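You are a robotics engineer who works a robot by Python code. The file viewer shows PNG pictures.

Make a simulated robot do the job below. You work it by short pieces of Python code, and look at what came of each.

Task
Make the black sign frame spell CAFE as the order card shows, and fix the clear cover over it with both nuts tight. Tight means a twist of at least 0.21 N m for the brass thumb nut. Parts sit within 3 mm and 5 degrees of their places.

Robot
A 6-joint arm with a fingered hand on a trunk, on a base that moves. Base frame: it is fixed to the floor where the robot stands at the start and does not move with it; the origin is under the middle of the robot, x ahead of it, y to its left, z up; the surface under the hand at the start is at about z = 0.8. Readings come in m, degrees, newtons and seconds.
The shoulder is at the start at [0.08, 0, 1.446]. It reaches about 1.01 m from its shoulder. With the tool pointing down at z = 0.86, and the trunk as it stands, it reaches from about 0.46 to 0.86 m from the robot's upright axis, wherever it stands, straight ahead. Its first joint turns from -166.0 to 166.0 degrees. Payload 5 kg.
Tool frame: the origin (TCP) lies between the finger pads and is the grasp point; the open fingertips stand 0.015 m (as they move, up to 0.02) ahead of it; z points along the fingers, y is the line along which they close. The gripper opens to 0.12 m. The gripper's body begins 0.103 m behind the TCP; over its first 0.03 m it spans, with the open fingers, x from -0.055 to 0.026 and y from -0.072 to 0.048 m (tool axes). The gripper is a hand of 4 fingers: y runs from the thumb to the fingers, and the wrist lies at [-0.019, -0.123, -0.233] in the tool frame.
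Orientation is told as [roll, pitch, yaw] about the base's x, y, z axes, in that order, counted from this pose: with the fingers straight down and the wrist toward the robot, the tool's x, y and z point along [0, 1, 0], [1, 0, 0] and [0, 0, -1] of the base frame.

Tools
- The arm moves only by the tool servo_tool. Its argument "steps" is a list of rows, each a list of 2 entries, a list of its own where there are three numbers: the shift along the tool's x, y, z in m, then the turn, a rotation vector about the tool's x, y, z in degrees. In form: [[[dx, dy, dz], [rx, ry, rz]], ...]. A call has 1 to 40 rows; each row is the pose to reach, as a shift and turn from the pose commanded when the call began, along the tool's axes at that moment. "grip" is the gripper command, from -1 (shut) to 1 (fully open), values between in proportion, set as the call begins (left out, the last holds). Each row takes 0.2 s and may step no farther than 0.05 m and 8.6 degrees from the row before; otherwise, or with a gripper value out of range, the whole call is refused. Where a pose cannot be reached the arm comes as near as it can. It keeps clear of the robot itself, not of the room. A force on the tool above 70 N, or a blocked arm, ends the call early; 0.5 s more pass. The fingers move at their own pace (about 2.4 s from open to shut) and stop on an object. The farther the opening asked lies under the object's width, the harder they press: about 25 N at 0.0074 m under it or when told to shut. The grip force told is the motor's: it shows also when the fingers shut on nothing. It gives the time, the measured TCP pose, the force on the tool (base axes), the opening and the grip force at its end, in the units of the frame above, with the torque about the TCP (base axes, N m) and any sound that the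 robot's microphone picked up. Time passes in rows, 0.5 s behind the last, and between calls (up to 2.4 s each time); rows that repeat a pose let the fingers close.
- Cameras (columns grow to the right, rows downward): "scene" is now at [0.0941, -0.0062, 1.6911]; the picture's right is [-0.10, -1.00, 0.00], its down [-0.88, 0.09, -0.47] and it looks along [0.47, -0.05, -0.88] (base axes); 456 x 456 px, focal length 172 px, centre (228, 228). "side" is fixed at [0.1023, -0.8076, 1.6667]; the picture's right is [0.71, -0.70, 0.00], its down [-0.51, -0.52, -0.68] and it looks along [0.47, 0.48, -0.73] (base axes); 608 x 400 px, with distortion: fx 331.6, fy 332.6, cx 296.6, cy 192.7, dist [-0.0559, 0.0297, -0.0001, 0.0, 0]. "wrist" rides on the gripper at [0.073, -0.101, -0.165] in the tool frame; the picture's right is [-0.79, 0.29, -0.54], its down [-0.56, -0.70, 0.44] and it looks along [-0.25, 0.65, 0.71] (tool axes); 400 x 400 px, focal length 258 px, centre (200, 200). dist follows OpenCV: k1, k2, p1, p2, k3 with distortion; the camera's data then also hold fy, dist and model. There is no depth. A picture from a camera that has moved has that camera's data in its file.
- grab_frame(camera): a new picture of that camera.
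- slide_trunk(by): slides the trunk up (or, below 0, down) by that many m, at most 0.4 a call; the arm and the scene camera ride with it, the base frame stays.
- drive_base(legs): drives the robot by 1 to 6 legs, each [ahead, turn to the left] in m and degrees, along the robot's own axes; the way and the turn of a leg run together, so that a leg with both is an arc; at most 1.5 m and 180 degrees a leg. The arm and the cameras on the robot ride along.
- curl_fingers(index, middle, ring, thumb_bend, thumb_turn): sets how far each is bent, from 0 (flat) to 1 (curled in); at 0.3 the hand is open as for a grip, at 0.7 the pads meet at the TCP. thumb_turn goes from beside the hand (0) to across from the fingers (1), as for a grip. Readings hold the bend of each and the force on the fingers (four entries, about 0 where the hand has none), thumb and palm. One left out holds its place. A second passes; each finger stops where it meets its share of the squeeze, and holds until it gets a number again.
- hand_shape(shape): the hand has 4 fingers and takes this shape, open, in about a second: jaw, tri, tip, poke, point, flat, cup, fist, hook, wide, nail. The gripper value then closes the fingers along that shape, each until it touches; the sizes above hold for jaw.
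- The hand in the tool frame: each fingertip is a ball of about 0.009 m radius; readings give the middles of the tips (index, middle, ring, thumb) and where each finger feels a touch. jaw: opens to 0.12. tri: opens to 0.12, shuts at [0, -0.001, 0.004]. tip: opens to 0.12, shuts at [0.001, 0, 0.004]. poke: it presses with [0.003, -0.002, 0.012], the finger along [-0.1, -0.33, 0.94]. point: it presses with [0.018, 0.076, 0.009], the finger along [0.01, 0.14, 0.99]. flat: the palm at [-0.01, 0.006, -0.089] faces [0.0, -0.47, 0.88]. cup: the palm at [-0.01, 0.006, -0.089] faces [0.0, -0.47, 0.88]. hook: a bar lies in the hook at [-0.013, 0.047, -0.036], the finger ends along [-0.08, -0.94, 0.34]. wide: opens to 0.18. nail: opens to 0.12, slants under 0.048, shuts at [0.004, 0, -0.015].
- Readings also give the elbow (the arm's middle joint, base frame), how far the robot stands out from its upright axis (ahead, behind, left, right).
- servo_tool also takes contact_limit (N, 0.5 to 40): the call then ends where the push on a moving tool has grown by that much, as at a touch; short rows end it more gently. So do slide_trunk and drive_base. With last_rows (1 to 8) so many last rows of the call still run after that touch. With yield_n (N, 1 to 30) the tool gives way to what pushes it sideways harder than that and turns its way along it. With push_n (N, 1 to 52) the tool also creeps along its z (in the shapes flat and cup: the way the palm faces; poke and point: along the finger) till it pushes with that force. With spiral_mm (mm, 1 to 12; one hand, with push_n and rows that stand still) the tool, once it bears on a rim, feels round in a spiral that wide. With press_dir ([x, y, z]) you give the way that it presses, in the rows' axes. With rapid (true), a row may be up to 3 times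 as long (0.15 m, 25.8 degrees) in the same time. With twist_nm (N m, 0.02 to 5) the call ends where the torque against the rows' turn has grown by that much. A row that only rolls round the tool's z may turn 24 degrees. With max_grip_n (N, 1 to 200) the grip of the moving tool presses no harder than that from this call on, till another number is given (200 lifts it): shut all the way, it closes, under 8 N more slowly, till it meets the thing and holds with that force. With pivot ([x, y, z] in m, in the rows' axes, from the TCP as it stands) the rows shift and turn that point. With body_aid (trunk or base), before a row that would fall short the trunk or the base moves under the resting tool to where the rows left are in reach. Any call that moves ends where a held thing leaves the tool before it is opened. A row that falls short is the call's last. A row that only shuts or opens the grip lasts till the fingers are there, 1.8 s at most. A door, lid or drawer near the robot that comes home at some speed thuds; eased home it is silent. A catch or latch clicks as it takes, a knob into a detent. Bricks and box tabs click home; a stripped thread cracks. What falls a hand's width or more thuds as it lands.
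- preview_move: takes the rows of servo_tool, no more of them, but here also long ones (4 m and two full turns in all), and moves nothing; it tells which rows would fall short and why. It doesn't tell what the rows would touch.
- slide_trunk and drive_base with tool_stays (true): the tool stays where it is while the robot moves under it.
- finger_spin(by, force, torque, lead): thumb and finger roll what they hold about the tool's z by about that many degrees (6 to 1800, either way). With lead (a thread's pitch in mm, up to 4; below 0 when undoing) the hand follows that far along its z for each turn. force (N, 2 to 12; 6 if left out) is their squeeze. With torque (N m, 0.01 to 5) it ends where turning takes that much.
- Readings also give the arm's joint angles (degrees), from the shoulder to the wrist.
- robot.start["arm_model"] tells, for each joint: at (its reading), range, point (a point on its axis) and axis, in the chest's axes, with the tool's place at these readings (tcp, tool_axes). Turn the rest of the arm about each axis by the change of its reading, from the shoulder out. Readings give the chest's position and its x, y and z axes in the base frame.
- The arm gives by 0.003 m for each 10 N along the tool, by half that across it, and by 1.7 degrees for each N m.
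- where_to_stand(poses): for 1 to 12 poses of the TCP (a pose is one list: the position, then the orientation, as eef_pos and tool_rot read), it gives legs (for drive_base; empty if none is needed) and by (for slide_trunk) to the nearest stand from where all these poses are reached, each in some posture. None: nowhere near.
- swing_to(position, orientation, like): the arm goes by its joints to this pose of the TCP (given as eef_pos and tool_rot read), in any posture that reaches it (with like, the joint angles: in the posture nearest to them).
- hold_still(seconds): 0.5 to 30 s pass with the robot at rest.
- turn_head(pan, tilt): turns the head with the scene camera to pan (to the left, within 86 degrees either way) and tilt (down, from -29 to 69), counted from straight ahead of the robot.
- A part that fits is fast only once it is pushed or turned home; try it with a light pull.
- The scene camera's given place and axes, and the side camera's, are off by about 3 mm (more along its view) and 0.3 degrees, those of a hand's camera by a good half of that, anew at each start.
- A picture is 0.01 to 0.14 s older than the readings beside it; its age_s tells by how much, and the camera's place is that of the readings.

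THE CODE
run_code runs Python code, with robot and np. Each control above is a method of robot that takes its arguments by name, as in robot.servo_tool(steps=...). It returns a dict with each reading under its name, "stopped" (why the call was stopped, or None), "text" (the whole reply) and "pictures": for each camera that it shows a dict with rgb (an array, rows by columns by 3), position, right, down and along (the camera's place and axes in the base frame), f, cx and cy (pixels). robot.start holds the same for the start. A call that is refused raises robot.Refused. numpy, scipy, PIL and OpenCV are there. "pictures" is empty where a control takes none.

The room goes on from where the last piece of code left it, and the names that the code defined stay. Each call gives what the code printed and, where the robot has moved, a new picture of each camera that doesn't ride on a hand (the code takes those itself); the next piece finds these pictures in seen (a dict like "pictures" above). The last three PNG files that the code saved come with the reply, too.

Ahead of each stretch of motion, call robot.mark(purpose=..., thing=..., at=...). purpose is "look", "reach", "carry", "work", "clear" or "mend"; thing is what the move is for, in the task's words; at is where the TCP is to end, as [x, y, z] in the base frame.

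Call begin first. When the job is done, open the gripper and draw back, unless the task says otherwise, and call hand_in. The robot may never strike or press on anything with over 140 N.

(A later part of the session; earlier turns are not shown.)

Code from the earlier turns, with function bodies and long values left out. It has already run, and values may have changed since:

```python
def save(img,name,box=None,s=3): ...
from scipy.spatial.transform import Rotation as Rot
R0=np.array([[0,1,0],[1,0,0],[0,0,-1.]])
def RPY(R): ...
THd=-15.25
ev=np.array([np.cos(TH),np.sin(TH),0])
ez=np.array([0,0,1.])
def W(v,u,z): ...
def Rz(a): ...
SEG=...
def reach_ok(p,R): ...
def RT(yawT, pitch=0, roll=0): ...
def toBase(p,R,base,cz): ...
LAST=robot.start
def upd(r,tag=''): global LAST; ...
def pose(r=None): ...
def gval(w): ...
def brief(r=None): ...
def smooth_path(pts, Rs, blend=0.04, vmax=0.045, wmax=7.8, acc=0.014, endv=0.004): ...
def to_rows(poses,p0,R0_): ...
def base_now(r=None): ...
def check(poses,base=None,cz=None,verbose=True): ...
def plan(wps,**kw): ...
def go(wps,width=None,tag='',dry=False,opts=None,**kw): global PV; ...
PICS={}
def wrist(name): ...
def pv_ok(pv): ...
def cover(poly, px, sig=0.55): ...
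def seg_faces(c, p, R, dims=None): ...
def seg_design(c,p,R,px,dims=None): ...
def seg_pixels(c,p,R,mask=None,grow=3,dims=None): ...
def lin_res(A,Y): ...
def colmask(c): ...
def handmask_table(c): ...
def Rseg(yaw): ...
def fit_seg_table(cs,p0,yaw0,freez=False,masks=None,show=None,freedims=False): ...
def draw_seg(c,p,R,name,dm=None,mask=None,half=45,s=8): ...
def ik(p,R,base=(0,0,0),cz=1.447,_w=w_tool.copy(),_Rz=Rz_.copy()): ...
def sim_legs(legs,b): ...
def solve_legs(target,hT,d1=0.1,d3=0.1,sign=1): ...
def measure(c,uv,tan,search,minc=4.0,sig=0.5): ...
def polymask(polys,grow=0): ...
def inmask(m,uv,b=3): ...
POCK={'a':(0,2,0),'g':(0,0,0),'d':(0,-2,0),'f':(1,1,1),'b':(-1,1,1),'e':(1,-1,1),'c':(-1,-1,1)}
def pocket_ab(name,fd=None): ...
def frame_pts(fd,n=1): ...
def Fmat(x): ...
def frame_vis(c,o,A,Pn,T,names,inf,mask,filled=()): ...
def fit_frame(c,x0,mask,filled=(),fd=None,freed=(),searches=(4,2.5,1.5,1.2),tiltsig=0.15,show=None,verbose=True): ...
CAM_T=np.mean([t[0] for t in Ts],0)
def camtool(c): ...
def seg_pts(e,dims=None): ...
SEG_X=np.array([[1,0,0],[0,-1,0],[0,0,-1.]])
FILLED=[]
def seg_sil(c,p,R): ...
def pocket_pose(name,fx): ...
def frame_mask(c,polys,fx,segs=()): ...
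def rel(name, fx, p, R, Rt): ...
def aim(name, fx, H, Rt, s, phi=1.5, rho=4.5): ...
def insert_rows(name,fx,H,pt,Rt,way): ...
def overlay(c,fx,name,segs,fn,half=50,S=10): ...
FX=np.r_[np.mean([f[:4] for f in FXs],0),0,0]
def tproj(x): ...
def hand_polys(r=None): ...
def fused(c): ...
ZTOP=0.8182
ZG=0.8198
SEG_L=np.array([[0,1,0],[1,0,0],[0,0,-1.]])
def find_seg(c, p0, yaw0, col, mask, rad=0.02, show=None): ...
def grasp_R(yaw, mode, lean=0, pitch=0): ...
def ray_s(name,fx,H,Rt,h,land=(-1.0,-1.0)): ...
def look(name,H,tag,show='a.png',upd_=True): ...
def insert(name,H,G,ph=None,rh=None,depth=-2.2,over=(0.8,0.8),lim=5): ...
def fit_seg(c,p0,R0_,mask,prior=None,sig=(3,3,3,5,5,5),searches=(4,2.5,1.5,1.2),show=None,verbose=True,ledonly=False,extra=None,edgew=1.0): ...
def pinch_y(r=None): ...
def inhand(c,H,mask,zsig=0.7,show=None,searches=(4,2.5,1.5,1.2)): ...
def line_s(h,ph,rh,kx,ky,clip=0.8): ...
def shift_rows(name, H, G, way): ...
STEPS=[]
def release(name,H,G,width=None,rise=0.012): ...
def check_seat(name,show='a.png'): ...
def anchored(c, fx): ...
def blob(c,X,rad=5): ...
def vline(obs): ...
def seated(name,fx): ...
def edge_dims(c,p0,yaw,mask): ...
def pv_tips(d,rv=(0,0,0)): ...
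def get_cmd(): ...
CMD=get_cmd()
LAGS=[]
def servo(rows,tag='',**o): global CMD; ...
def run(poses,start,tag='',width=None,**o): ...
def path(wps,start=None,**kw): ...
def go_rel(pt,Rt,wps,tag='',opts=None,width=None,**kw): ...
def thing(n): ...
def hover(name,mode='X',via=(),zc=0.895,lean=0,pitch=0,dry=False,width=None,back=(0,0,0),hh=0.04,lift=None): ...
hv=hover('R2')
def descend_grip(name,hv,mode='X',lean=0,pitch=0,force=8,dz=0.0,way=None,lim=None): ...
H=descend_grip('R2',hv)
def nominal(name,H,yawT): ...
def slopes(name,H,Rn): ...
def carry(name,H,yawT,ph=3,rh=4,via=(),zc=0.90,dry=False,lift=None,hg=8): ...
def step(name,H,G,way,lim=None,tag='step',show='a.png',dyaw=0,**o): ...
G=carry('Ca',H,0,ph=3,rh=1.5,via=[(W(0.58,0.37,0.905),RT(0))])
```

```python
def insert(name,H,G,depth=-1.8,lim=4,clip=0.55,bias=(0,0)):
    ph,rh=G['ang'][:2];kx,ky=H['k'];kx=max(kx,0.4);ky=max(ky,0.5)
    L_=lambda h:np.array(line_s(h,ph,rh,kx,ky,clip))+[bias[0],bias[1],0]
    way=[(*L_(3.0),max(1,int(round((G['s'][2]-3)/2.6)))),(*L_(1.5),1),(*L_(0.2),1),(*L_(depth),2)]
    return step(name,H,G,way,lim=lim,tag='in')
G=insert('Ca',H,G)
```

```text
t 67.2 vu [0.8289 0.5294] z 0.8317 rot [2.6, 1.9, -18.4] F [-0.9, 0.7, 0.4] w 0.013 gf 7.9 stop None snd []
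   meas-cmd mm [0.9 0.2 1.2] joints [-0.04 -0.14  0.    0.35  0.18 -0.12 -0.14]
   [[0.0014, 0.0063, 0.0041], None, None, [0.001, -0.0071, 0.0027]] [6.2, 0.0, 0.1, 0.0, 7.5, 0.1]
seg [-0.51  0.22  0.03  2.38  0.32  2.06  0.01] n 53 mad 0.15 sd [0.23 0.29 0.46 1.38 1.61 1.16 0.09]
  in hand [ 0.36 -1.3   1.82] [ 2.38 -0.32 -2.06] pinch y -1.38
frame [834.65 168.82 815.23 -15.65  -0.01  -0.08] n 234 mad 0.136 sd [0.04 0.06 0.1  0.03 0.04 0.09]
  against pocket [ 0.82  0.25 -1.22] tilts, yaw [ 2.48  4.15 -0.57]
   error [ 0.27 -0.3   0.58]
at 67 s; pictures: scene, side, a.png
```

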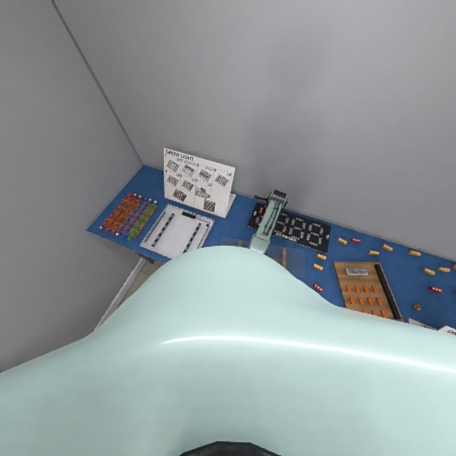

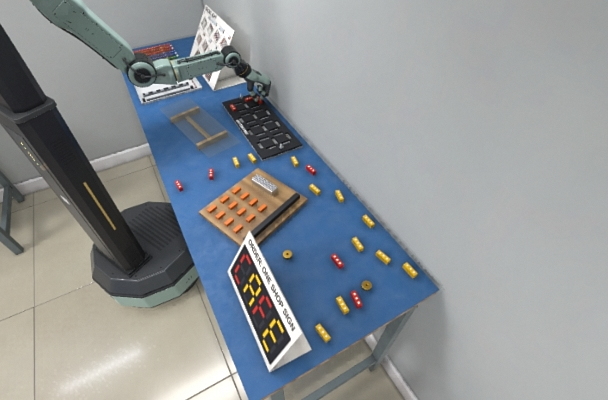

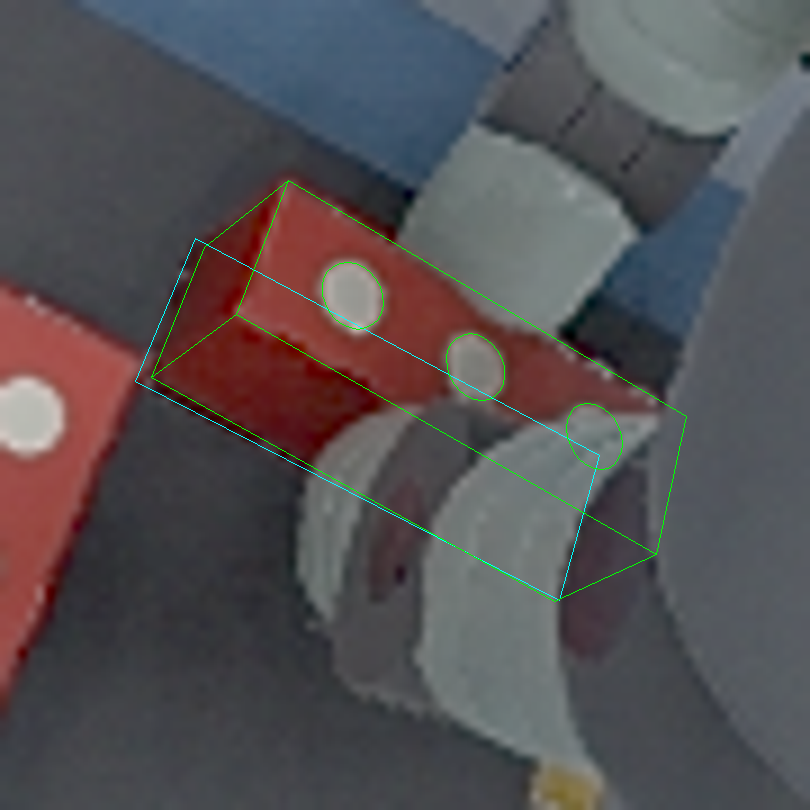

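```python
def release(name,H,G,width=None,rise=0.012):
    width=width or (0.0215 if H['mode']=='X' else 0.052)
    up=CMD[1].T@ez
    robot.mark(purpose='clear',thing=thing(H['name']),at=[float(x) for x in CMD[0]+[0,0,rise]])
    rows=[[[float(x) for x in up*d],[0.,0.,0.]] for d in (0,0.003,rise*0.65,rise)]
    r=servo(rows,'release '+name,grip=gval(width));print('  ',r['fingertips'][0],r['fingertips'][3])
    return check_seat(name)
def check_seat(name,show='a.png'):
    c=wrist('seat'+name);hp,ix=hand_polys();fx=fit_frame(c,FX,frame_mask(c,hp+[ix],FX,[seated(name,FX)]),filled=FILLED+[name])
    p0,R0_=seated(name,fx);p,R=fit_seg(c,p0,R0_,polymask(hp+[ix],2),sig=(0.3,0.3,3,3,3,0.5),searches=(3,2,1.5,1.2),ledonly=True)
    d=R0_.T@(p-p0)*1000;a=Rot.from_matrix(R0_.T@R).as_rotvec(degrees=True);ok=abs(d[2])<1.3 and abs(a[1])<2.5
    print('  seated?',ok,'offset',d.round(2),a.round(1))
    if ok and name not in FILLED: FILLED.append(name)
    overlay(c,fx,name,[(p0,R0_)],show,half=45,S=7);return ok
ok=release('Ca',H,G)
```

```text
t 69.3 vu [0.8279 0.5285] z 0.8418 rot [2.7, 1.9, -18.5] F [0.5, -0.1, 0.5] w 0.0241 gf 0.0 stop None snd []
   meas-cmd mm [-0.3 -0.4 -0.7] joints [-0.05 -0.06  0.   -0.15  0.13  0.4  -0.14]
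   [0.002, 0.0187, 0.0046] [0.0, -0.0203, 0.0035]
frame [834.93 168.36 815.67 -15.71   0.11  -0.02] n 228 mad 0.132 sd [0.04 0.07 0.1  0.03 0.04 0.09]
seg [-0.16  0.12 -0.34 -0.35  0.52  0.07 -0.  ] n 17 mad 0.043 sd [0.18 0.25 0.55 2.76 1.54 0.47 0.08]
  seated? True offset [-0.16  0.12 -0.34] [-0.4  0.5  0.1]
at 69 s; pictures: scene, side, a.png
```

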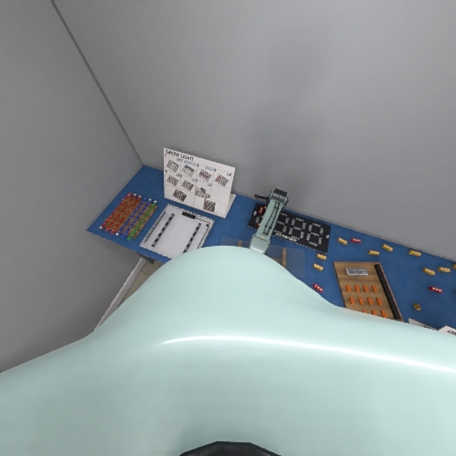

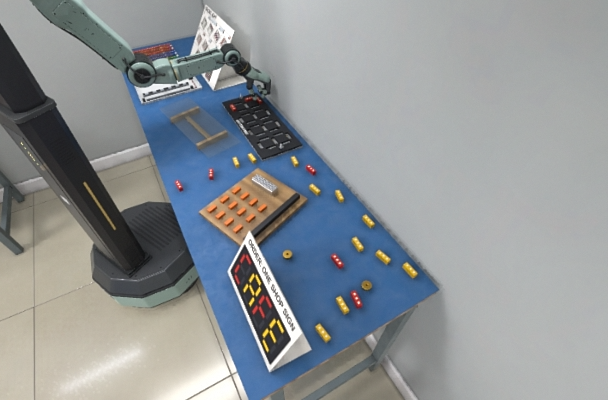

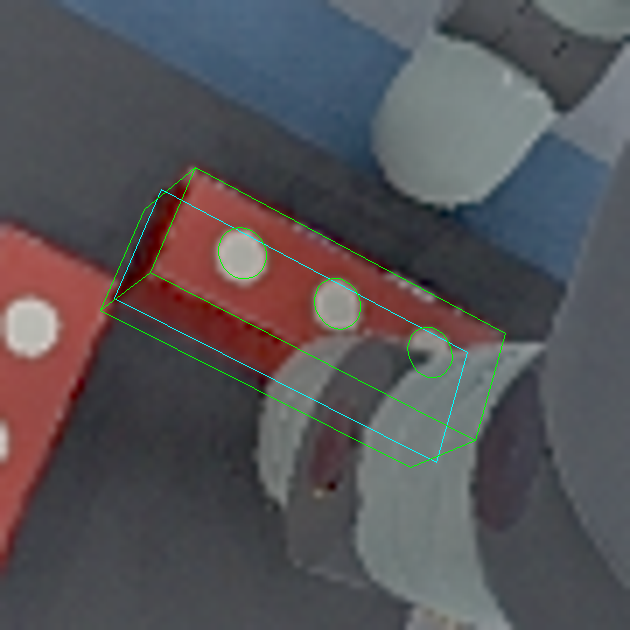

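```python
def hand_spheres(ft):
    i=np.array(ft[0]);t=np.array(ft[3]);S=[]
    for a,b,r0,r1 in [(i+[0,0.001,0.001],np.array([0.004,max(0.036,i[1]+0.012),-0.04]),0.009,0.0115),(t+[0,-0.001,0.001],np.array([0.004,t[1]*0.5-0.042,-0.045]),0.009,0.014)]:
        for s in np.linspace(0,1,8): S.append(np.r_[a+(b-a)*s,r0+(r1-r0)*s])
    for x in (-0.014,-0.037):
        for y in (0.0,0.018,0.036): S.append([x,y,-0.027,0.012])
    for x in (-0.046,-0.015,0.014): S+=[[x,0.036,-0.1,0.014],[x,0.036,-0.06,0.014]]
    S+=[[0.0717,-0.102,-0.165,0.022],[-0.0195,-0.123,-0.233,0.06],[-0.017,-0.05,-0.11,0.035],[0.005,-0.055,-0.08,0.02]]
    return np.array(S)
def clearance(poses,H=None,skip=None):
    o,A=Fmat(FX);S=hand_spheres(LAST['fingertips']);best={}
    if H is not None:
        q=[(a,b,-0.016) for a in np.linspace(-.022,.022,12) for b in (-.007,.007)]+[(a,b,-0.018) for a in np.linspace(-.02,.02,9) for b in (-.005,.005)]
        S=np.r_[S,np.c_[H['p']+np.array(q)@H['R'].T,np.zeros(len(q))]]
    ps=[]
    for (p0,R0_),(p1,R1_) in zip(poses[:-1],poses[1:]): ps+=[(p0+(p1-p0)*t,R1_) for t in (0.25,0.5,0.75,1)]
    for p,R in ps:
        X=(p+S[:,:3]@R.T-o)@A;d={}
        for n in FILLED:
            a,b,vert=pocket_ab(n);e=np.abs(X-[a,b,0.001])-([.007,.022,.009] if vert else [.022,.007,.009]);d['seg']=min(d.get('seg',9),(np.linalg.norm(np.maximum(e,0),axis=1)+np.minimum(e.max(1),0)-S[:,3]).min())
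        for a in (0.21,-0.21):
            rr=np.hypot(X[:,0]-a,X[:,1])
            for rad,top in ((0.003,0.026),(0.009,0.0105)): d['stud']=min(d.get('stud',9),(np.hypot(np.maximum(rr-rad,0),np.maximum(X[:,2]-top,0))-S[:,3]).min())
        d['wall']=(WALLB-X[:,1]-S[:,3]).min()
        for k,v in d.items(): best[k]=min(best.get(k,9),v)
    return {k:round(float(v)*1000,1) for k,v in best.items()}
WALLB=0.121
def carry(name,H,yawT,ph=3,rh=4,via=(),zc=0.90,dry=False,lift=None,hg=8,upper=0.6,xcap=None):
    Rn0=nominal(name,H,yawT);Rn=aim(name,FX,H,Rn0,(0,0,0),ph,rh)[1];kx,ky=slopes(name,H,Rn);H['k']=(kx,ky)
    def S_(h):
        s=np.array(line_s(h if h<hg+9 else hg+9+(h-hg-9)*upper,ph,rh,kx,ky));s[2]=h
        if xcap: s[0]=max(s[0],-xcap)
        return s
    at=lambda h:aim(name,FX,H,Rn0,S_(h),ph,rh)[0]
    p,R=CMD;up=np.array([p[0],p[1],zc]) if lift is None else p+lift
    poses=path([(up,R)]+list(via)+[(at(64),Rn),(at(hg+7),Rn)],blend=[0.055]+[0.12]*len(via)+[0.04],acc=0.012,endv=0.007)
    poses+=[(at(hg+d),Rn) for d in (4,1.8,0)]
    cl=clearance(poses+[(at(h),Rn) for h in (5,2,-1.5)],H);print('  clearance mm',cl)
    if dry: check(poses);print(robot.preview_move(steps=to_rows(poses,p,R))['text'][:300]);return poses
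    if min(cl.values())<1.0: raise RuntimeError('too close')
    robot.mark(purpose='carry',thing=thing(H['name'])+' to the '+name[0]+' of the sign frame',at=[float(x) for x in at(-1.5)])
    run(poses,CMD,'gate '+name);print('  wanted',np.round(S_(hg),2),'slopes',round(kx,2),round(ky,2))
    return look(name,H,'gate')
hv=hover('R4',lift=np.array([0,0,0.055])-0.02*ev)
H=descend_grip('R4',hv)
carry('Ce',H,-90,ph=3,rh=3,via=[(W(0.58,0.40,0.905),RT(-45))],dry=True);
```

```text
rows 18 j1 30.0 109.0 j6max 103.0 j4 74.0 116.0 rho 0.342 0.54 front rho 0.369 dmax 0.646
t 73.4 vu [0.3438 0.1773] z 0.859 rot [0.0, 0.1, -11.6] F [0.8, 0.8, 0.1] w 0.0349 gf 0.2 stop None snd []
   meas-cmd mm [-1.5 -0.5 -0.8] joints [ 0.17  0.08  0.   -0.23  0.03 -0.09 -0.32]
seg [ 1.91 -0.05 -0.24 -0.02  0.01  0.24 -0.02] n 66 mad 0.125 sd [0.13 0.2  0.38 0.1  0.1  0.41 0.08]
  found [0.3798 0.0779 0.818 ] -11.4 moved by [-0.1 -3.1] 0.2
rows 5 j1 109.0 109.0 j6max 99.0 j4 97.0 102.0 rho 0.393 0.395 front rho None dmax 0.557
t 74.5 vu [0.3443 0.177 ] z 0.82 rot [0.0, 0.1, -11.6] F [0.5, 0.1, 0.0] w 0.0349 gf 0.1 stop None snd []
   meas-cmd mm [ 0.3  0.5 -0.5] joints [ 0.04 -0.08  0.   -0.09 -0.03  0.14 -0.05]
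seg [ 2.28 -0.58 -0.1   0.    0.   -0.04 -0.02] n 76 mad 0.074 sd [0.25 0.39 0.62 0.15 0.15 0.34 0.06]
  before closing: in tool [-0.5   0.63  1.39] fused z 0.8196 cmd z 0.8205
t 76.2 vu [0.3443 0.177 ] z 0.8198 rot [0.0, 0.1, -11.6] F [0.9, -0.5, -0.5] w 0.0099 gf 8.4 stop None snd []
   meas-cmd mm [ 0.3  0.5 -0.7] joints [ 0.06 -0.08  0.   -0.09 -0.03  0.23 -0.06]
   [0.0025, 0.0113, 0.0051] [0.0004, -0.0166, 0.0029] [[0.0017, 0.0054, 0.0045], None, None, [0.0, -0.0093, 0.0024]] [7.1, 0.0, 0.0, 0.1, 7.2, 0.1]
seg [-0.25  0.    0.15 -1.61 -1.19  3.52  0.01] n 51 mad 0.122 sd [0.18 0.3  0.48 1.01 0.83 0.76 0.08]
  in hand [-0.75 -2.41  1.52] [-1.6   1.19 -3.52] pinch y -2.41
  clearance mm {'seg': 3.3, 'stud': 8.9, 'wall': 50.0}
rows 23 j1 13.0 109.0 j6max 108.0 j4 67.0 126.0 rho 0.275 0.569 front rho 0.282 dmax 0.668
every row is in reach
fingertips at the last pose, as now bent (base frame): [[0.854, 0.34, 0.834], [0.842, 0.354, 0.902], [0.822, 0.365, 0.911], [0.861, 0.368, 0.839]]
at 76 s; pictures: scene, side, b.png, a.png
```

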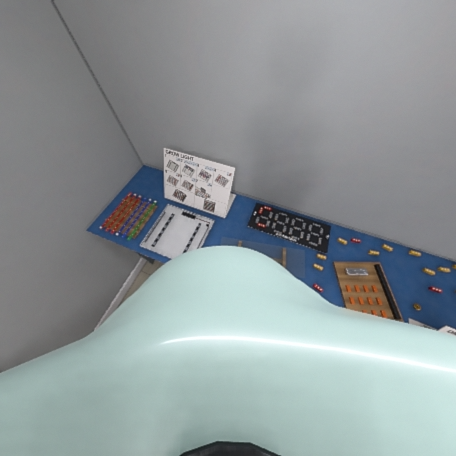

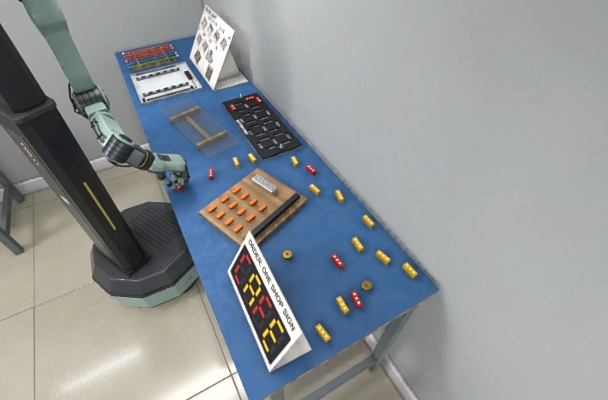

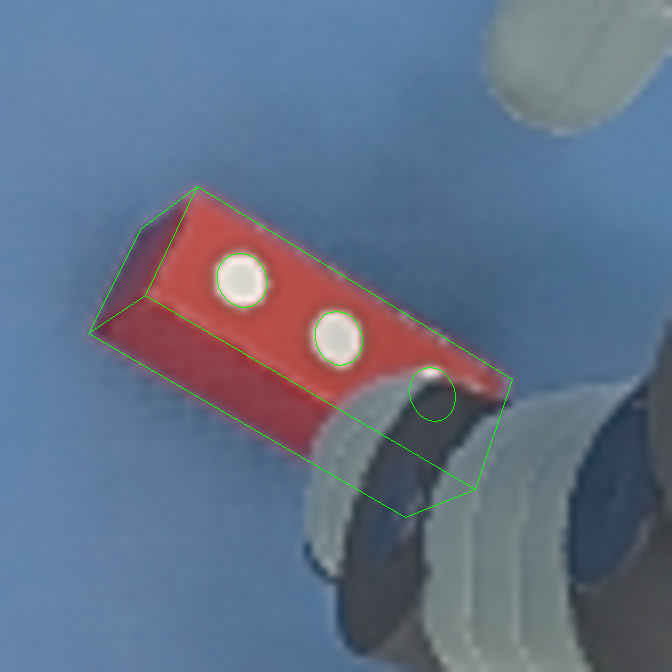

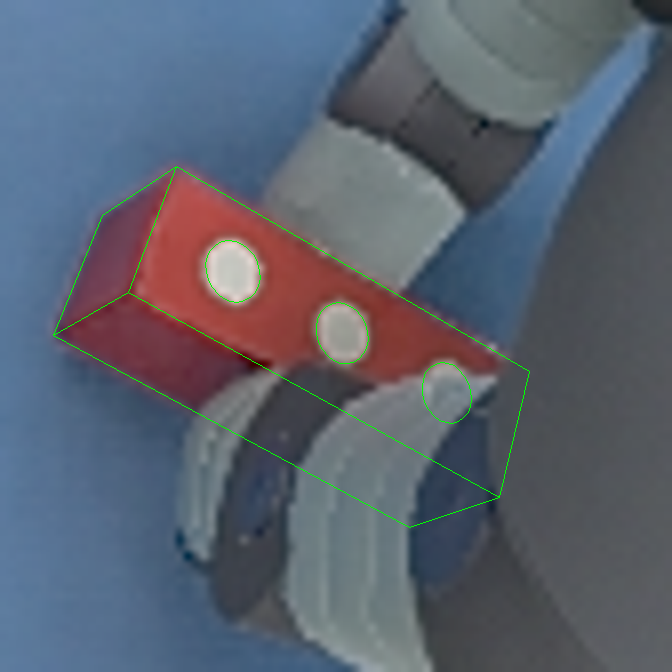

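```python
G=carry('Ce',H,-90,ph=3,rh=2,via=[(W(0.58,0.40,0.905),RT(-45))])
```

```text
clearance mm {'seg': 3.3, 'stud': 8.6, 'wall': 49.7}
rows 23 j1 12.0 109.0 j6max 108.0 j4 66.0 126.0 rho 0.275 0.57 front rho 0.282 dmax 0.67
t 81.3 vu [0.7345 0.5642] z 0.8405 rot [2.1, 3.8, -108.6] F [-0.3, 0.6, -0.1] w 0.0073 gf 7.3 stop None snd []
   meas-cmd mm [ 1.6 -0.9  0.1] joints [-0.07 -0.35  0.    0.48 -0.06  0.17 -0.17]
  wanted [-2.91 -3.    8.  ] slopes 0.37 0.44
seg [ 0.04  0.03  0.   -1.53 -1.99  3.65 -0.02] n 51 mad 0.124 sd [0.2  0.3  0.49 1.31 1.22 0.95 0.08]
  in hand [-0.45 -2.44  1.67] [-1.52  1.98 -3.65] pinch y -2.25
frame [835.6  168.77 815.92 -15.69  -0.09  -0.2 ] n 493 mad 0.074 sd [0.07 0.15 0.13 0.02 0.03 0.03]
  against pocket [-4.55 -1.89  6.87] tilts, yaw [3.96 2.12 0.43]
at 81 s; pictures: scene, side, a.png
```

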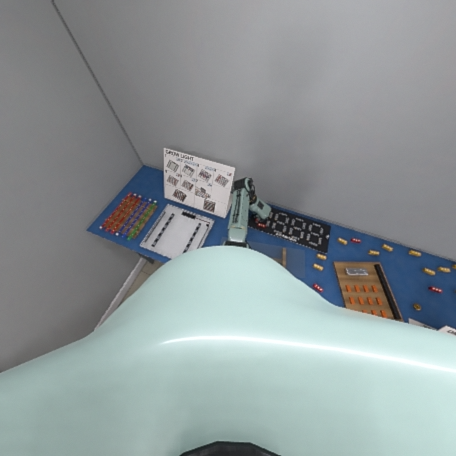

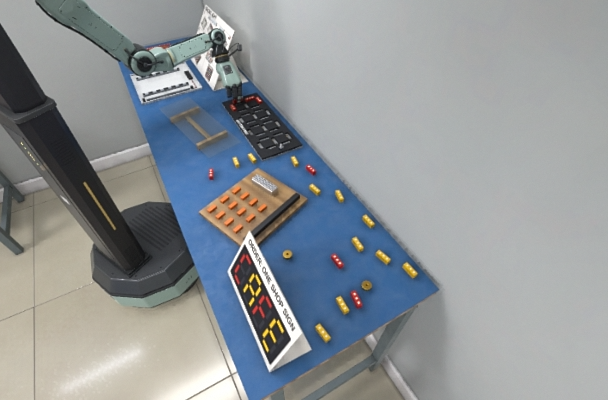

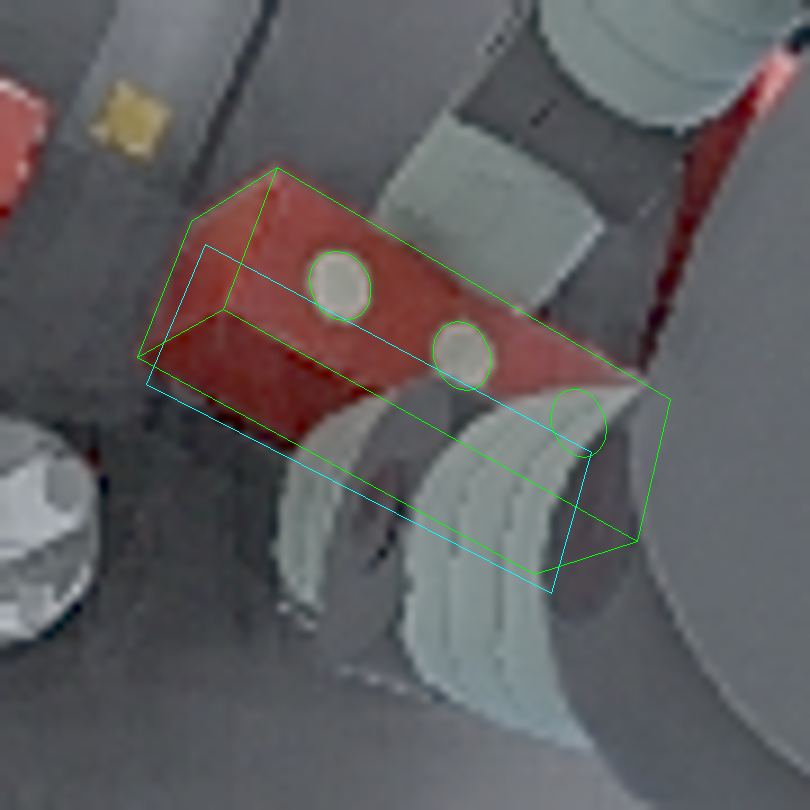

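```python
def inside(G): return G['s'][2]<-0.2 and abs(G['s'][0])<1.2 and abs(G['s'][1])<1.0
G=insert('Ce',H,G)
if inside(G): ok=release('Ce',H,G)
```

```text
t 82.6 vu [0.7295 0.5619] z 0.833 rot [2.3, 3.7, -108.7] F [1.0, -0.9, 2.7] w 0.0072 gf 8.4 stop None snd []
   meas-cmd mm [ 1.8 -0.9  1.3] joints [-0.05 -0.32  0.    0.58 -0.14  0.14 -0.1 ]
   [[0.003, 0.0068, 0.0079], None, None, [0.0009, -0.0087, 0.0028]] [10.0, 0.1, 0.0, 0.1, 7.3, 0.1]
seg [ 0.18  0.44  0.49 -1.91 -0.78  2.92  0.  ] n 54 mad 0.112 sd [0.21 0.3  0.48 1.72 1.25 0.93 0.08]
  in hand [-0.32 -2.85  1.18] [-1.9   0.78 -2.93] pinch y -2.95
frame [835.15 168.72 815.76 -15.66  -0.06  -0.11] n 575 mad 0.09 sd [0.05 0.11 0.1  0.02 0.02 0.03]
  against pocket [ 0.49  0.32 -0.3 ] tilts, yaw [ 2.8   1.77 -0.25]
   error [-0.06 -0.23  1.5 ]
t 84.7 vu [0.7276 0.5623] z 0.8427 rot [2.1, 3.8, -108.8] F [0.2, 0.5, -0.3] w 0.0225 gf 0.1 stop None snd []
   meas-cmd mm [ 0.1  0.  -1. ] joints [-0.16 -0.47  0.    0.52 -0.12  0.31 -0.03]
   [0.0008, 0.0203, 0.0051] [0.0002, -0.0205, 0.0039]
frame [834.32 167.84 816.16 -15.67  -0.12  -0.26] n 567 mad 0.09 sd [0.05 0.13 0.11 0.02 0.02 0.03]
seg [-0.01  0.    0.44 -0.2  -0.46 -0.05 -0.02] n 20 mad 0.044 sd [0.19 0.24 0.57 2.73 1.49 0.46 0.07]
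  seated? True offset [-0.01  0.    0.44] [-0.2 -0.5 -0.1]
at 85 s; pictures: scene, side, a.png
```

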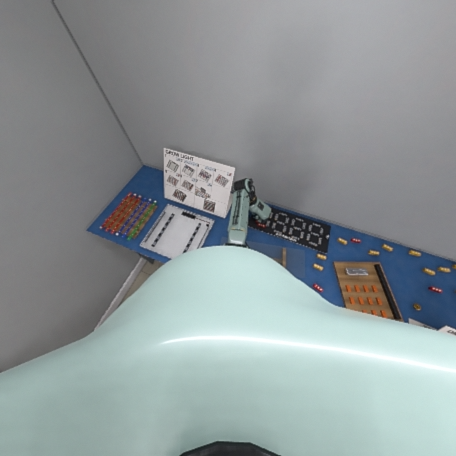

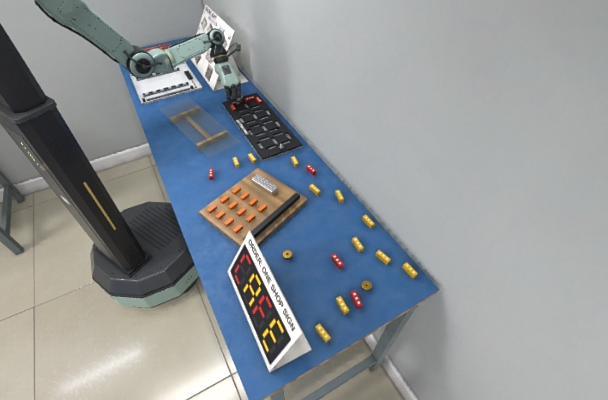

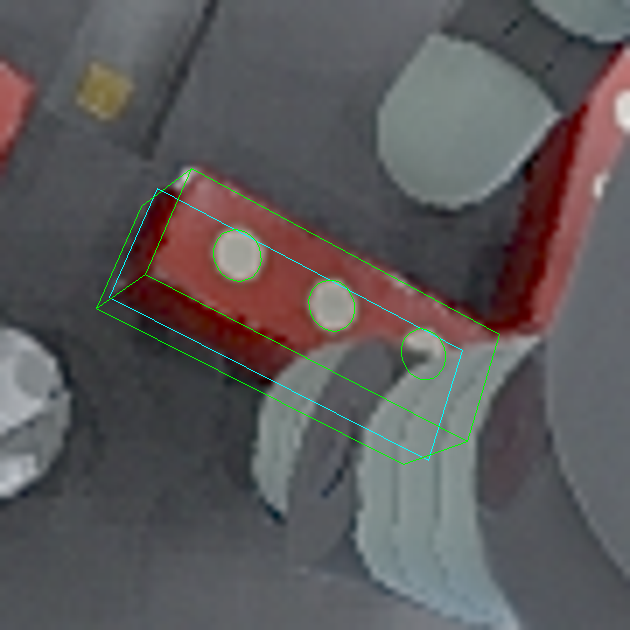

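```python
hv=hover('R3',via=[(W(0.60,0.38,0.90),RT(-50))])
H=descend_grip('R3',hv)
def hand_upright_rh(H,lean=0.5):
    # roll to ask for so that the hand leans only `lean` degrees forward
    return float(Rot.from_matrix(H['R']@H['Rup'].T).as_rotvec(degrees=True)[0])+lean
G=carry('Fa',H,0,ph=3,rh=hand_upright_rh(H,1.0))
```

```text
rows 17 j1 13.0 89.0 j6max 107.0 j4 70.0 119.0 rho 0.324 0.555 front rho 0.325 dmax 0.656
t 88.6 vu [0.4681 0.1775] z 0.8612 rot [0.1, -0.1, -34.6] F [-1.0, 0.7, -0.4] w 0.0305 gf 0.0 stop None snd []
   meas-cmd mm [ 0.8 -1.3  1.4] joints [-0.   -0.08  0.    0.22  0.13 -0.08  0.21]
seg [ 1.99  0.14  0.01  0.01 -0.01  1.31  0.05] n 67 mad 0.068 sd [0.12 0.19 0.37 0.1  0.1  0.37 0.07]
  found [0.4981 0.0486 0.8182] -34.7 moved by [ 0.6 -0.8] -0.2
rows 5 j1 89.0 89.0 j6max 77.0 j4 99.0 104.0 rho 0.38 0.381 front rho None dmax 0.547
t 89.9 vu [0.4662 0.176 ] z 0.8177 rot [0.0, -0.2, -34.6] F [-0.6, 0.0, 0.2] w 0.0305 gf 0.0 stop None snd []
   meas-cmd mm [ 0.4 -0.5 -1. ] joints [ 0.09 -0.24  0.    0.05  0.29  0.16 -0.25]
seg [-1.41 -0.13  0.36  0.01 -0.    0.06  0.01] n 78 mad 0.095 sd [0.25 0.39 0.63 0.15 0.15 0.36 0.06]
  before closing: in tool [-0.38  1.69  0.41] fused z 0.8183 cmd z 0.8187
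t 91.6 vu [0.4661 0.1759] z 0.8178 rot [0.0, -0.2, -34.6] F [-0.1, -0.2, 0.1] w 0.0125 gf 8.1 stop None snd []
   meas-cmd mm [ 0.3 -0.6 -0.9] joints [ 0.09 -0.24  0.    0.15  0.29  0.16 -0.25]
   [0.0014, 0.0162, 0.0039] [-0.0002, -0.0127, 0.0027] [[0.0023, 0.0093, 0.0039], None, None, [0.0002, -0.005, 0.0029]] [6.9, 0.0, 0.1, 0.0, 7.0, 0.0]
seg [-0.14  0.01 -0.11  1.23 -0.35  1.85  0.02] n 54 mad 0.121 sd [0.18 0.29 0.45 0.92 0.84 0.78 0.08]
  in hand [-0.51  1.85  0.48] [ 1.23  0.36 -1.85] pinch y 1.85
  clearance mm {'seg': 148.9, 'stud': 104.1, 'wall': 5.5}
rows 18 j1 50.0 90.0 j6max 82.0 j4 59.0 109.0 rho 0.382 0.579 front rho 0.502 dmax 0.688
t 95.6 vu [0.8212 0.336 ] z 0.8389 rot [2.7, 1.0, -17.1] F [-0.6, 0.8, -0.3] w 0.0126 gf 7.9 stop None snd []
   meas-cmd mm [ 1.6  1.1 -0.6] joints [ 0.01  0.07  0.    0.03 -0.08 -0.07  0.01]
  wanted [-2.76 -3.63  8.  ] slopes 0.36 0.53
seg [-0.04  0.35  0.4   2.17 -0.34  1.92  0.03] n 54 mad 0.132 sd [0.19 0.29 0.44 1.13 1.1  0.93 0.09]
  in hand [-0.42  1.51 -0.03] [ 2.17  0.35 -1.92] pinch y 1.25
frame [833.32 169.43 815.92 -15.64   0.03   0.01] n 328 mad 0.09 sd [0.02 0.02 0.06 0.01 0.02 0.06]
  against pocket [-4.54 -3.06  7.58] tilts, yaw [2.84 3.23 0.15]
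at 96 s; pictures: scene, side, b.png, a.png
```

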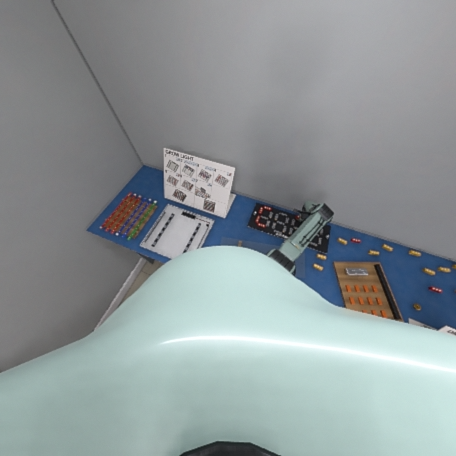

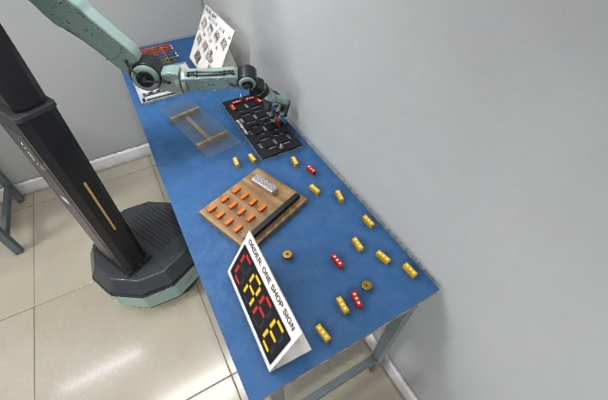

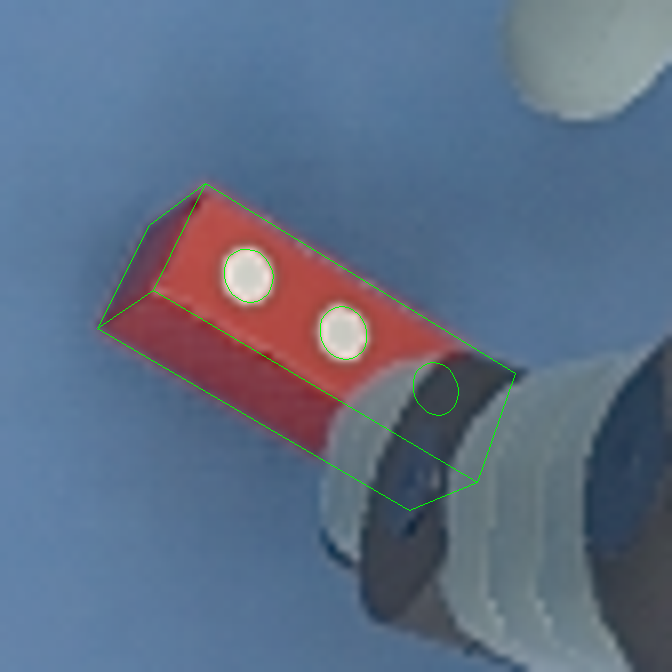

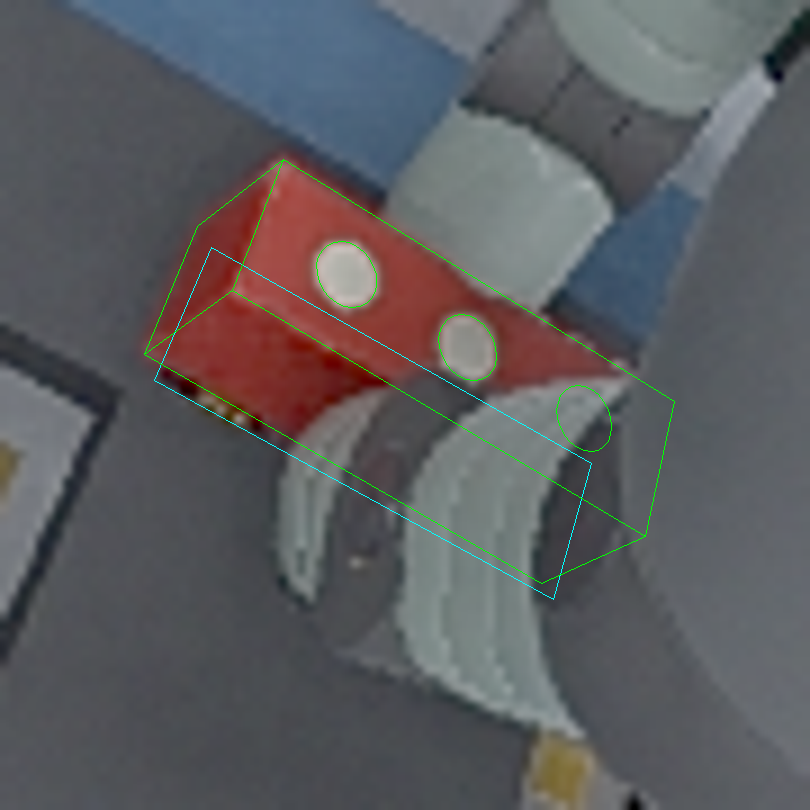

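```python
def depth_cap(H):
    # height of the segment's bottom edge at which a fingertip meets the frame
    R=CMD[1];ft=LAST['fingertips'];low=min((R@np.array(ft[0]))[2]-0.0100,(R@np.array(ft[3]))[2]-0.0105)
    return float(((R@(H['p']-0.016*H['R'][:,2]))[2]-low)*1000)
print('fingertips touch at',depth_cap(H))
G=insert('Fa',H,G,depth=-1.0)
print(inside(G))
```

```text
fingertips touch at -2.1404922031986064
t 97.6 vu [0.8225 0.3294] z 0.8325 rot [2.6, 0.9, -17.2] F [0.4, 2.6, 1.7] w 0.0125 gf 7.9 stop stopped in row 6: the force on the tool changed by as much as was asked; the commanded pose now lies on the row's line, as far along as the tool got snd []
   meas-cmd mm [-0.6 -0.5  0.2] joints [-0.05  0.14  0.   -0.21 -0.08  0.12 -0.09]
   [[0.0016, 0.0089, 0.0043], None, None, [0.0005, -0.005, 0.0035]] [7.3, 0.1, 0.0, 0.0, 7.1, 0.0]
seg [0.31 0.31 0.26 0.86 1.68 2.21 0.02] n 54 mad 0.109 sd [0.19 0.3  0.45 1.09 1.02 0.87 0.08]
  in hand [-0.07  1.55  0.11] [ 0.87 -1.67 -2.22] pinch y 1.41
frame [833.44 168.13 816.08 -15.66   0.09   0.03] n 302 mad 0.083 sd [0.03 0.02 0.07 0.01 0.02 0.06]
  against pocket [1.03 0.24 1.  ] tilts, yaw [0.8  1.97 0.5 ]
   error [ 0.48 -0.31  2.  ]
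False
at 98 s; pictures: scene, side, a.png
```

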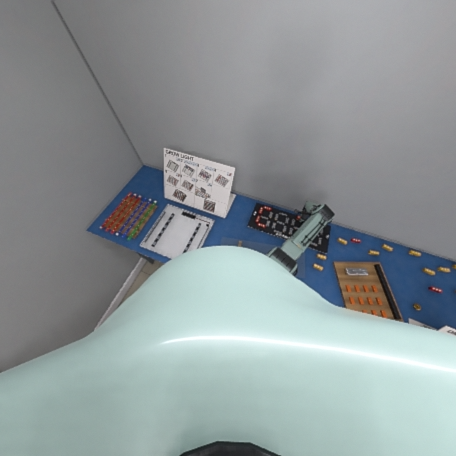

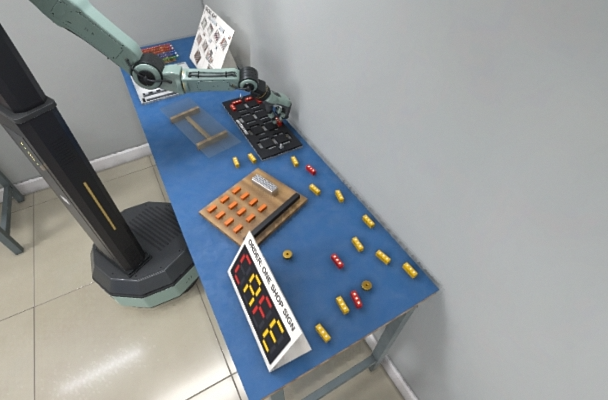

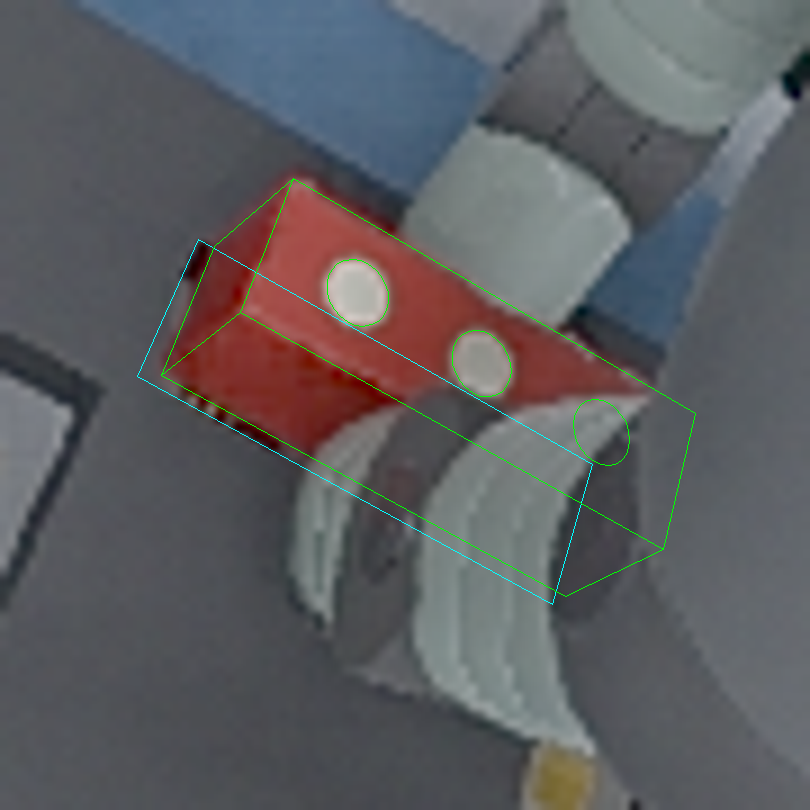

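```python
G=step('Fa',H,G,[(-0.6,0.1,-0.2,1),(-0.7,0.1,-1.6,2)],lim=6)
if inside(G): ok=release('Fa',H,G)
```

```text
t 98.6 vu [0.8235 0.3316] z 0.8306 rot [2.6, 1.0, -17.2] F [-1.6, 2.7, 3.6] w 0.0117 gf 7.6 stop None snd []
   meas-cmd mm [ 0.6 -0.5  0.9] joints [ 0.11 -0.24  0.    0.49 -0.07 -0.26 -0.03]
   [[0.0018, 0.0111, 0.0071], None, None, [0.0005, -0.0056, 0.003]] [8.6, 0.0, 0.1, 0.0, 8.2, 0.0]
seg [0.25 0.48 0.26 0.64 4.13 2.73 0.01] n 54 mad 0.159 sd [0.2  0.3  0.45 1.28 1.23 0.93 0.08]
  in hand [-0.12  1.38  0.11] [ 0.66 -4.12 -2.75] pinch y 1.25
frame [833.32 167.2  814.97 -15.57   0.14  -0.02] n 307 mad 0.085 sd [0.03 0.02 0.07 0.01 0.02 0.06]
  against pocket [ 0.39  0.18 -0.48] tilts, yaw [-1.67  1.66  1.04]
   error [1.09 0.08 1.12]
t 101.1 vu [0.8238 0.332 ] z 0.8415 rot [2.6, 0.9, -17.2] F [0.3, -0.1, -0.5] w 0.0246 gf 0.1 stop None snd []
   meas-cmd mm [ 1.  -0.2 -0.2] joints [ 0.05 -0.04  0.    0.19 -0.12 -0.05 -0.03]
   [0.0012, 0.0203, 0.0046] [0.0, -0.0216, 0.0031]
frame [834.95 168.75 815.5  -15.64   0.11  -0.04] n 268 mad 0.099 sd [0.03 0.03 0.07 0.02 0.02 0.07]
seg [-0.3   0.21 -0.18 -0.62  0.55  0.04 -0.01] n 21 mad 0.051 sd [0.18 0.25 0.51 2.69 1.4  0.45 0.08]
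  seated? True offset [-0.3   0.21 -0.18] [-0.6  0.6  0. ]
at 101 s; pictures: scene, side, a.png
```

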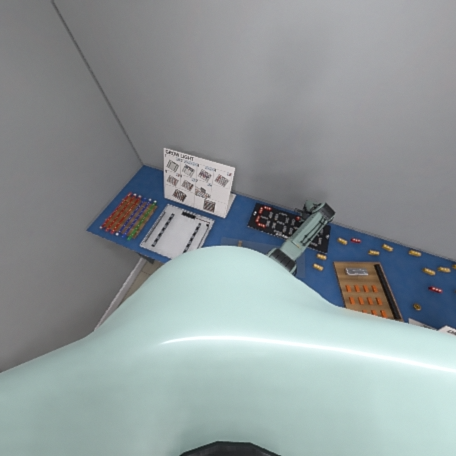

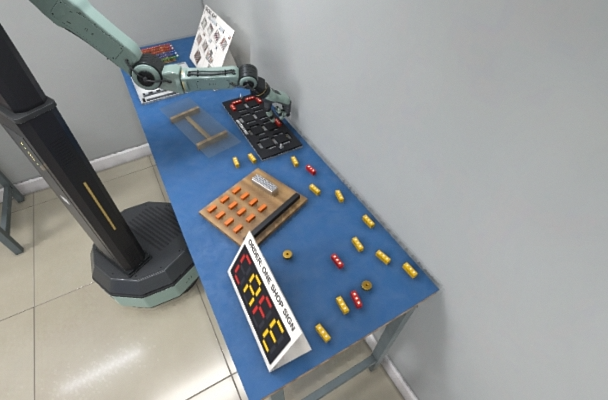

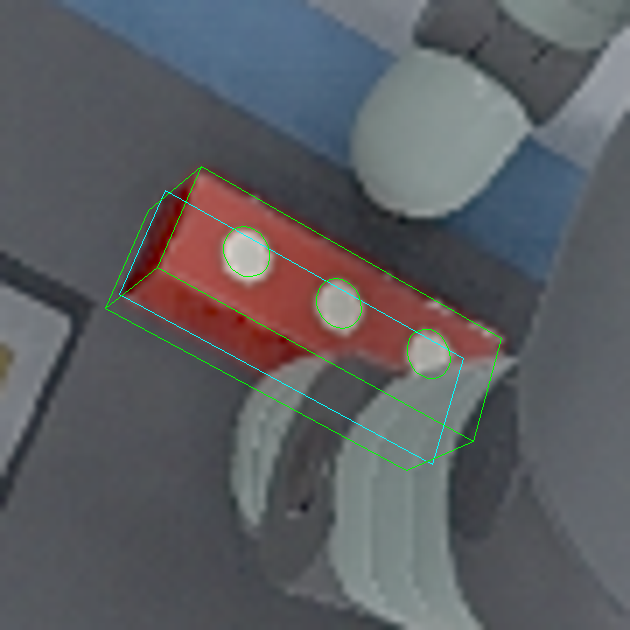

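```python
def depth_cap(H):
    R=CMD[1];ft=LAST['fingertips'];low=min((R@np.array(ft[0]))[2]-0.0116,(R@np.array(ft[3]))[2]-0.012)
    return float(((R@(H['p']-0.016*H['R'][:,2]))[2]-low)*1000)*-1*-1
def insert(name,H,G,depth=None,lim=6,clip=0.55,bias=(-0.55,-0.15)):
    ph,rh=G['ang'][:2];kx,ky=H['k'];kx=max(kx,0.4);ky=max(ky,0.5)
    dc=depth_cap(H);depth=depth or float(np.clip(dc-0.6,-2.2,-0.9));print('  fingertips would touch at',round(dc,1),'going to',round(depth,1))
    L_=lambda h:np.array(line_s(h,ph,rh,kx,ky,clip))+[bias[0],bias[1],0]
    way=[(*L_(3.0),max(1,int(round((G['s'][2]-3)/2.6)))),(*L_(1.5),1),(*L_(0.2),1),(*L_(depth),2 if depth<-1.3 else 1)]
    return step(name,H,G,way,lim=lim,tag='in')
def descend_grip(name,hv,mode='X',lean=0,pitch=0,force=8,dz=0.0,way=None,lim=None,dy=0.0):
    c,ps,yaw=hv;pt,Rt=camtool(c);pf,Rf=fused(c);Rg=grasp_R(yaw,mode,lean,pitch)
    off=np.array([-0.0003,-0.001+dy,0.0040]) if mode=='L' else np.array([0.0003,0.0005+dy,0.0040])   # pinch point in the tool frame
    tgt=np.array([ps[0],ps[1],0.8206-0.0040+dz])-Rg@off
    start=np.array([pt[0],pt[1],CMD[0][2]])
    go_rel(start,CMD[1],[(tgt+([0,0,0.012] if way is None else way),Rg),(tgt,Rg)],tag='down '+name,acc=0.009,endv=0.002,blend=0.008,opts={'contact_limit':lim} if lim else None)
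    c1=wrist('pre'+name);hp,ix=hand_polys();p1,R1_=fit_seg(c1,ps,Rseg(yaw),polymask(hp,2),sig=(5,5,1.0,0.15,0.15,3),searches=(3,2,1.5,1.2),edgew=0.7)
    pt1,Rt1=camtool(c1);pf1,_=fused(c1);zc=CMD[0][2]-0.0004;print('  before closing: in tool',(Rt1.T@(p1-pt1)*1000).round(2),'fused z',pf1[2].round(4),'cmd z',zc.round(4))
    if LAST['stopped']: raise RuntimeError('stopped on the way down')
    r=servo([[[0,0,0],[0,0,0]]],'close '+name,grip=-1,max_grip_n=force);print('  ',r['fingertips'][0],r['fingertips'][3],r.get('touch'),r['finger forces'])
    c2=wrist('grip'+name)
    pin=Rt1.T@(p1-pt1);up=Rt1.T@ez;hz=0.4*(p1[2]-pt1[2])+0.6*(ZTOP-(pf1[2]+zc)/2);pin=pin+up*(hz-pin@up)
    Rin=Rt1.T@Rseg(yaw);Rin=Rin if Rin[:,0]@([0,1,0] if mode=='L' else [1,0,0])>0 else Rin@Rz(180)
    H=dict(p0=pin.copy(),R0=Rin.copy(),p=pin.copy(),R=Rin.copy(),mode=mode,name=name,Rup=Rin.copy())
    H['p'][1]=H['p0'][1]=pinch_y()
    if mode=='X': H['R']=Rot.from_rotvec([1,0,-2.5],degrees=True).as_matrix()@Rin
    hp,ix=hand_polys();inhand(c2,H,polymask(hp,2),show='a.png')
    gap=r['fingertips'][0][1]-r['fingertips'][3][1]
    if not (0.025<gap<0.032 if mode=='X' else 0.055<gap<0.062) or min(r['finger forces'][0],r['finger forces'][4])<3: raise RuntimeError('grip looks wrong')
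    return H
hv=hover('Y11',lift=np.array([0,0,0.055])-0.02*ev)
c=hv[0];save(c,'c.png',None,2.5)
```

```text
rows 11 j1 51.0 78.0 j6max 81.0 j4 62.0 98.0 rho 0.448 0.578 front rho 0.519 dmax 0.68
t 103.7 vu [0.5718 0.1921] z 0.8603 rot [0.2, 0.1, -22.0] F [0.4, -0.5, 0.7] w 0.0336 gf 0.0 stop None snd []
   meas-cmd mm [ 0.2 -0.1  0.5] joints [ 0.08  0.08  0.   -0.05  0.14 -0.23 -0.09]
seg [ 2.74  0.16 -0.01  0.01  0.   -0.42 -0.15] n 66 mad 0.074 sd [0.14 0.19 0.37 0.1  0.1  0.37 0.08]
  found [0.6029 0.0356 0.8182] -22.4 moved by [0.9 0.6] -0.4
at 104 s; pictures: scene, side, b.png, c.png
```

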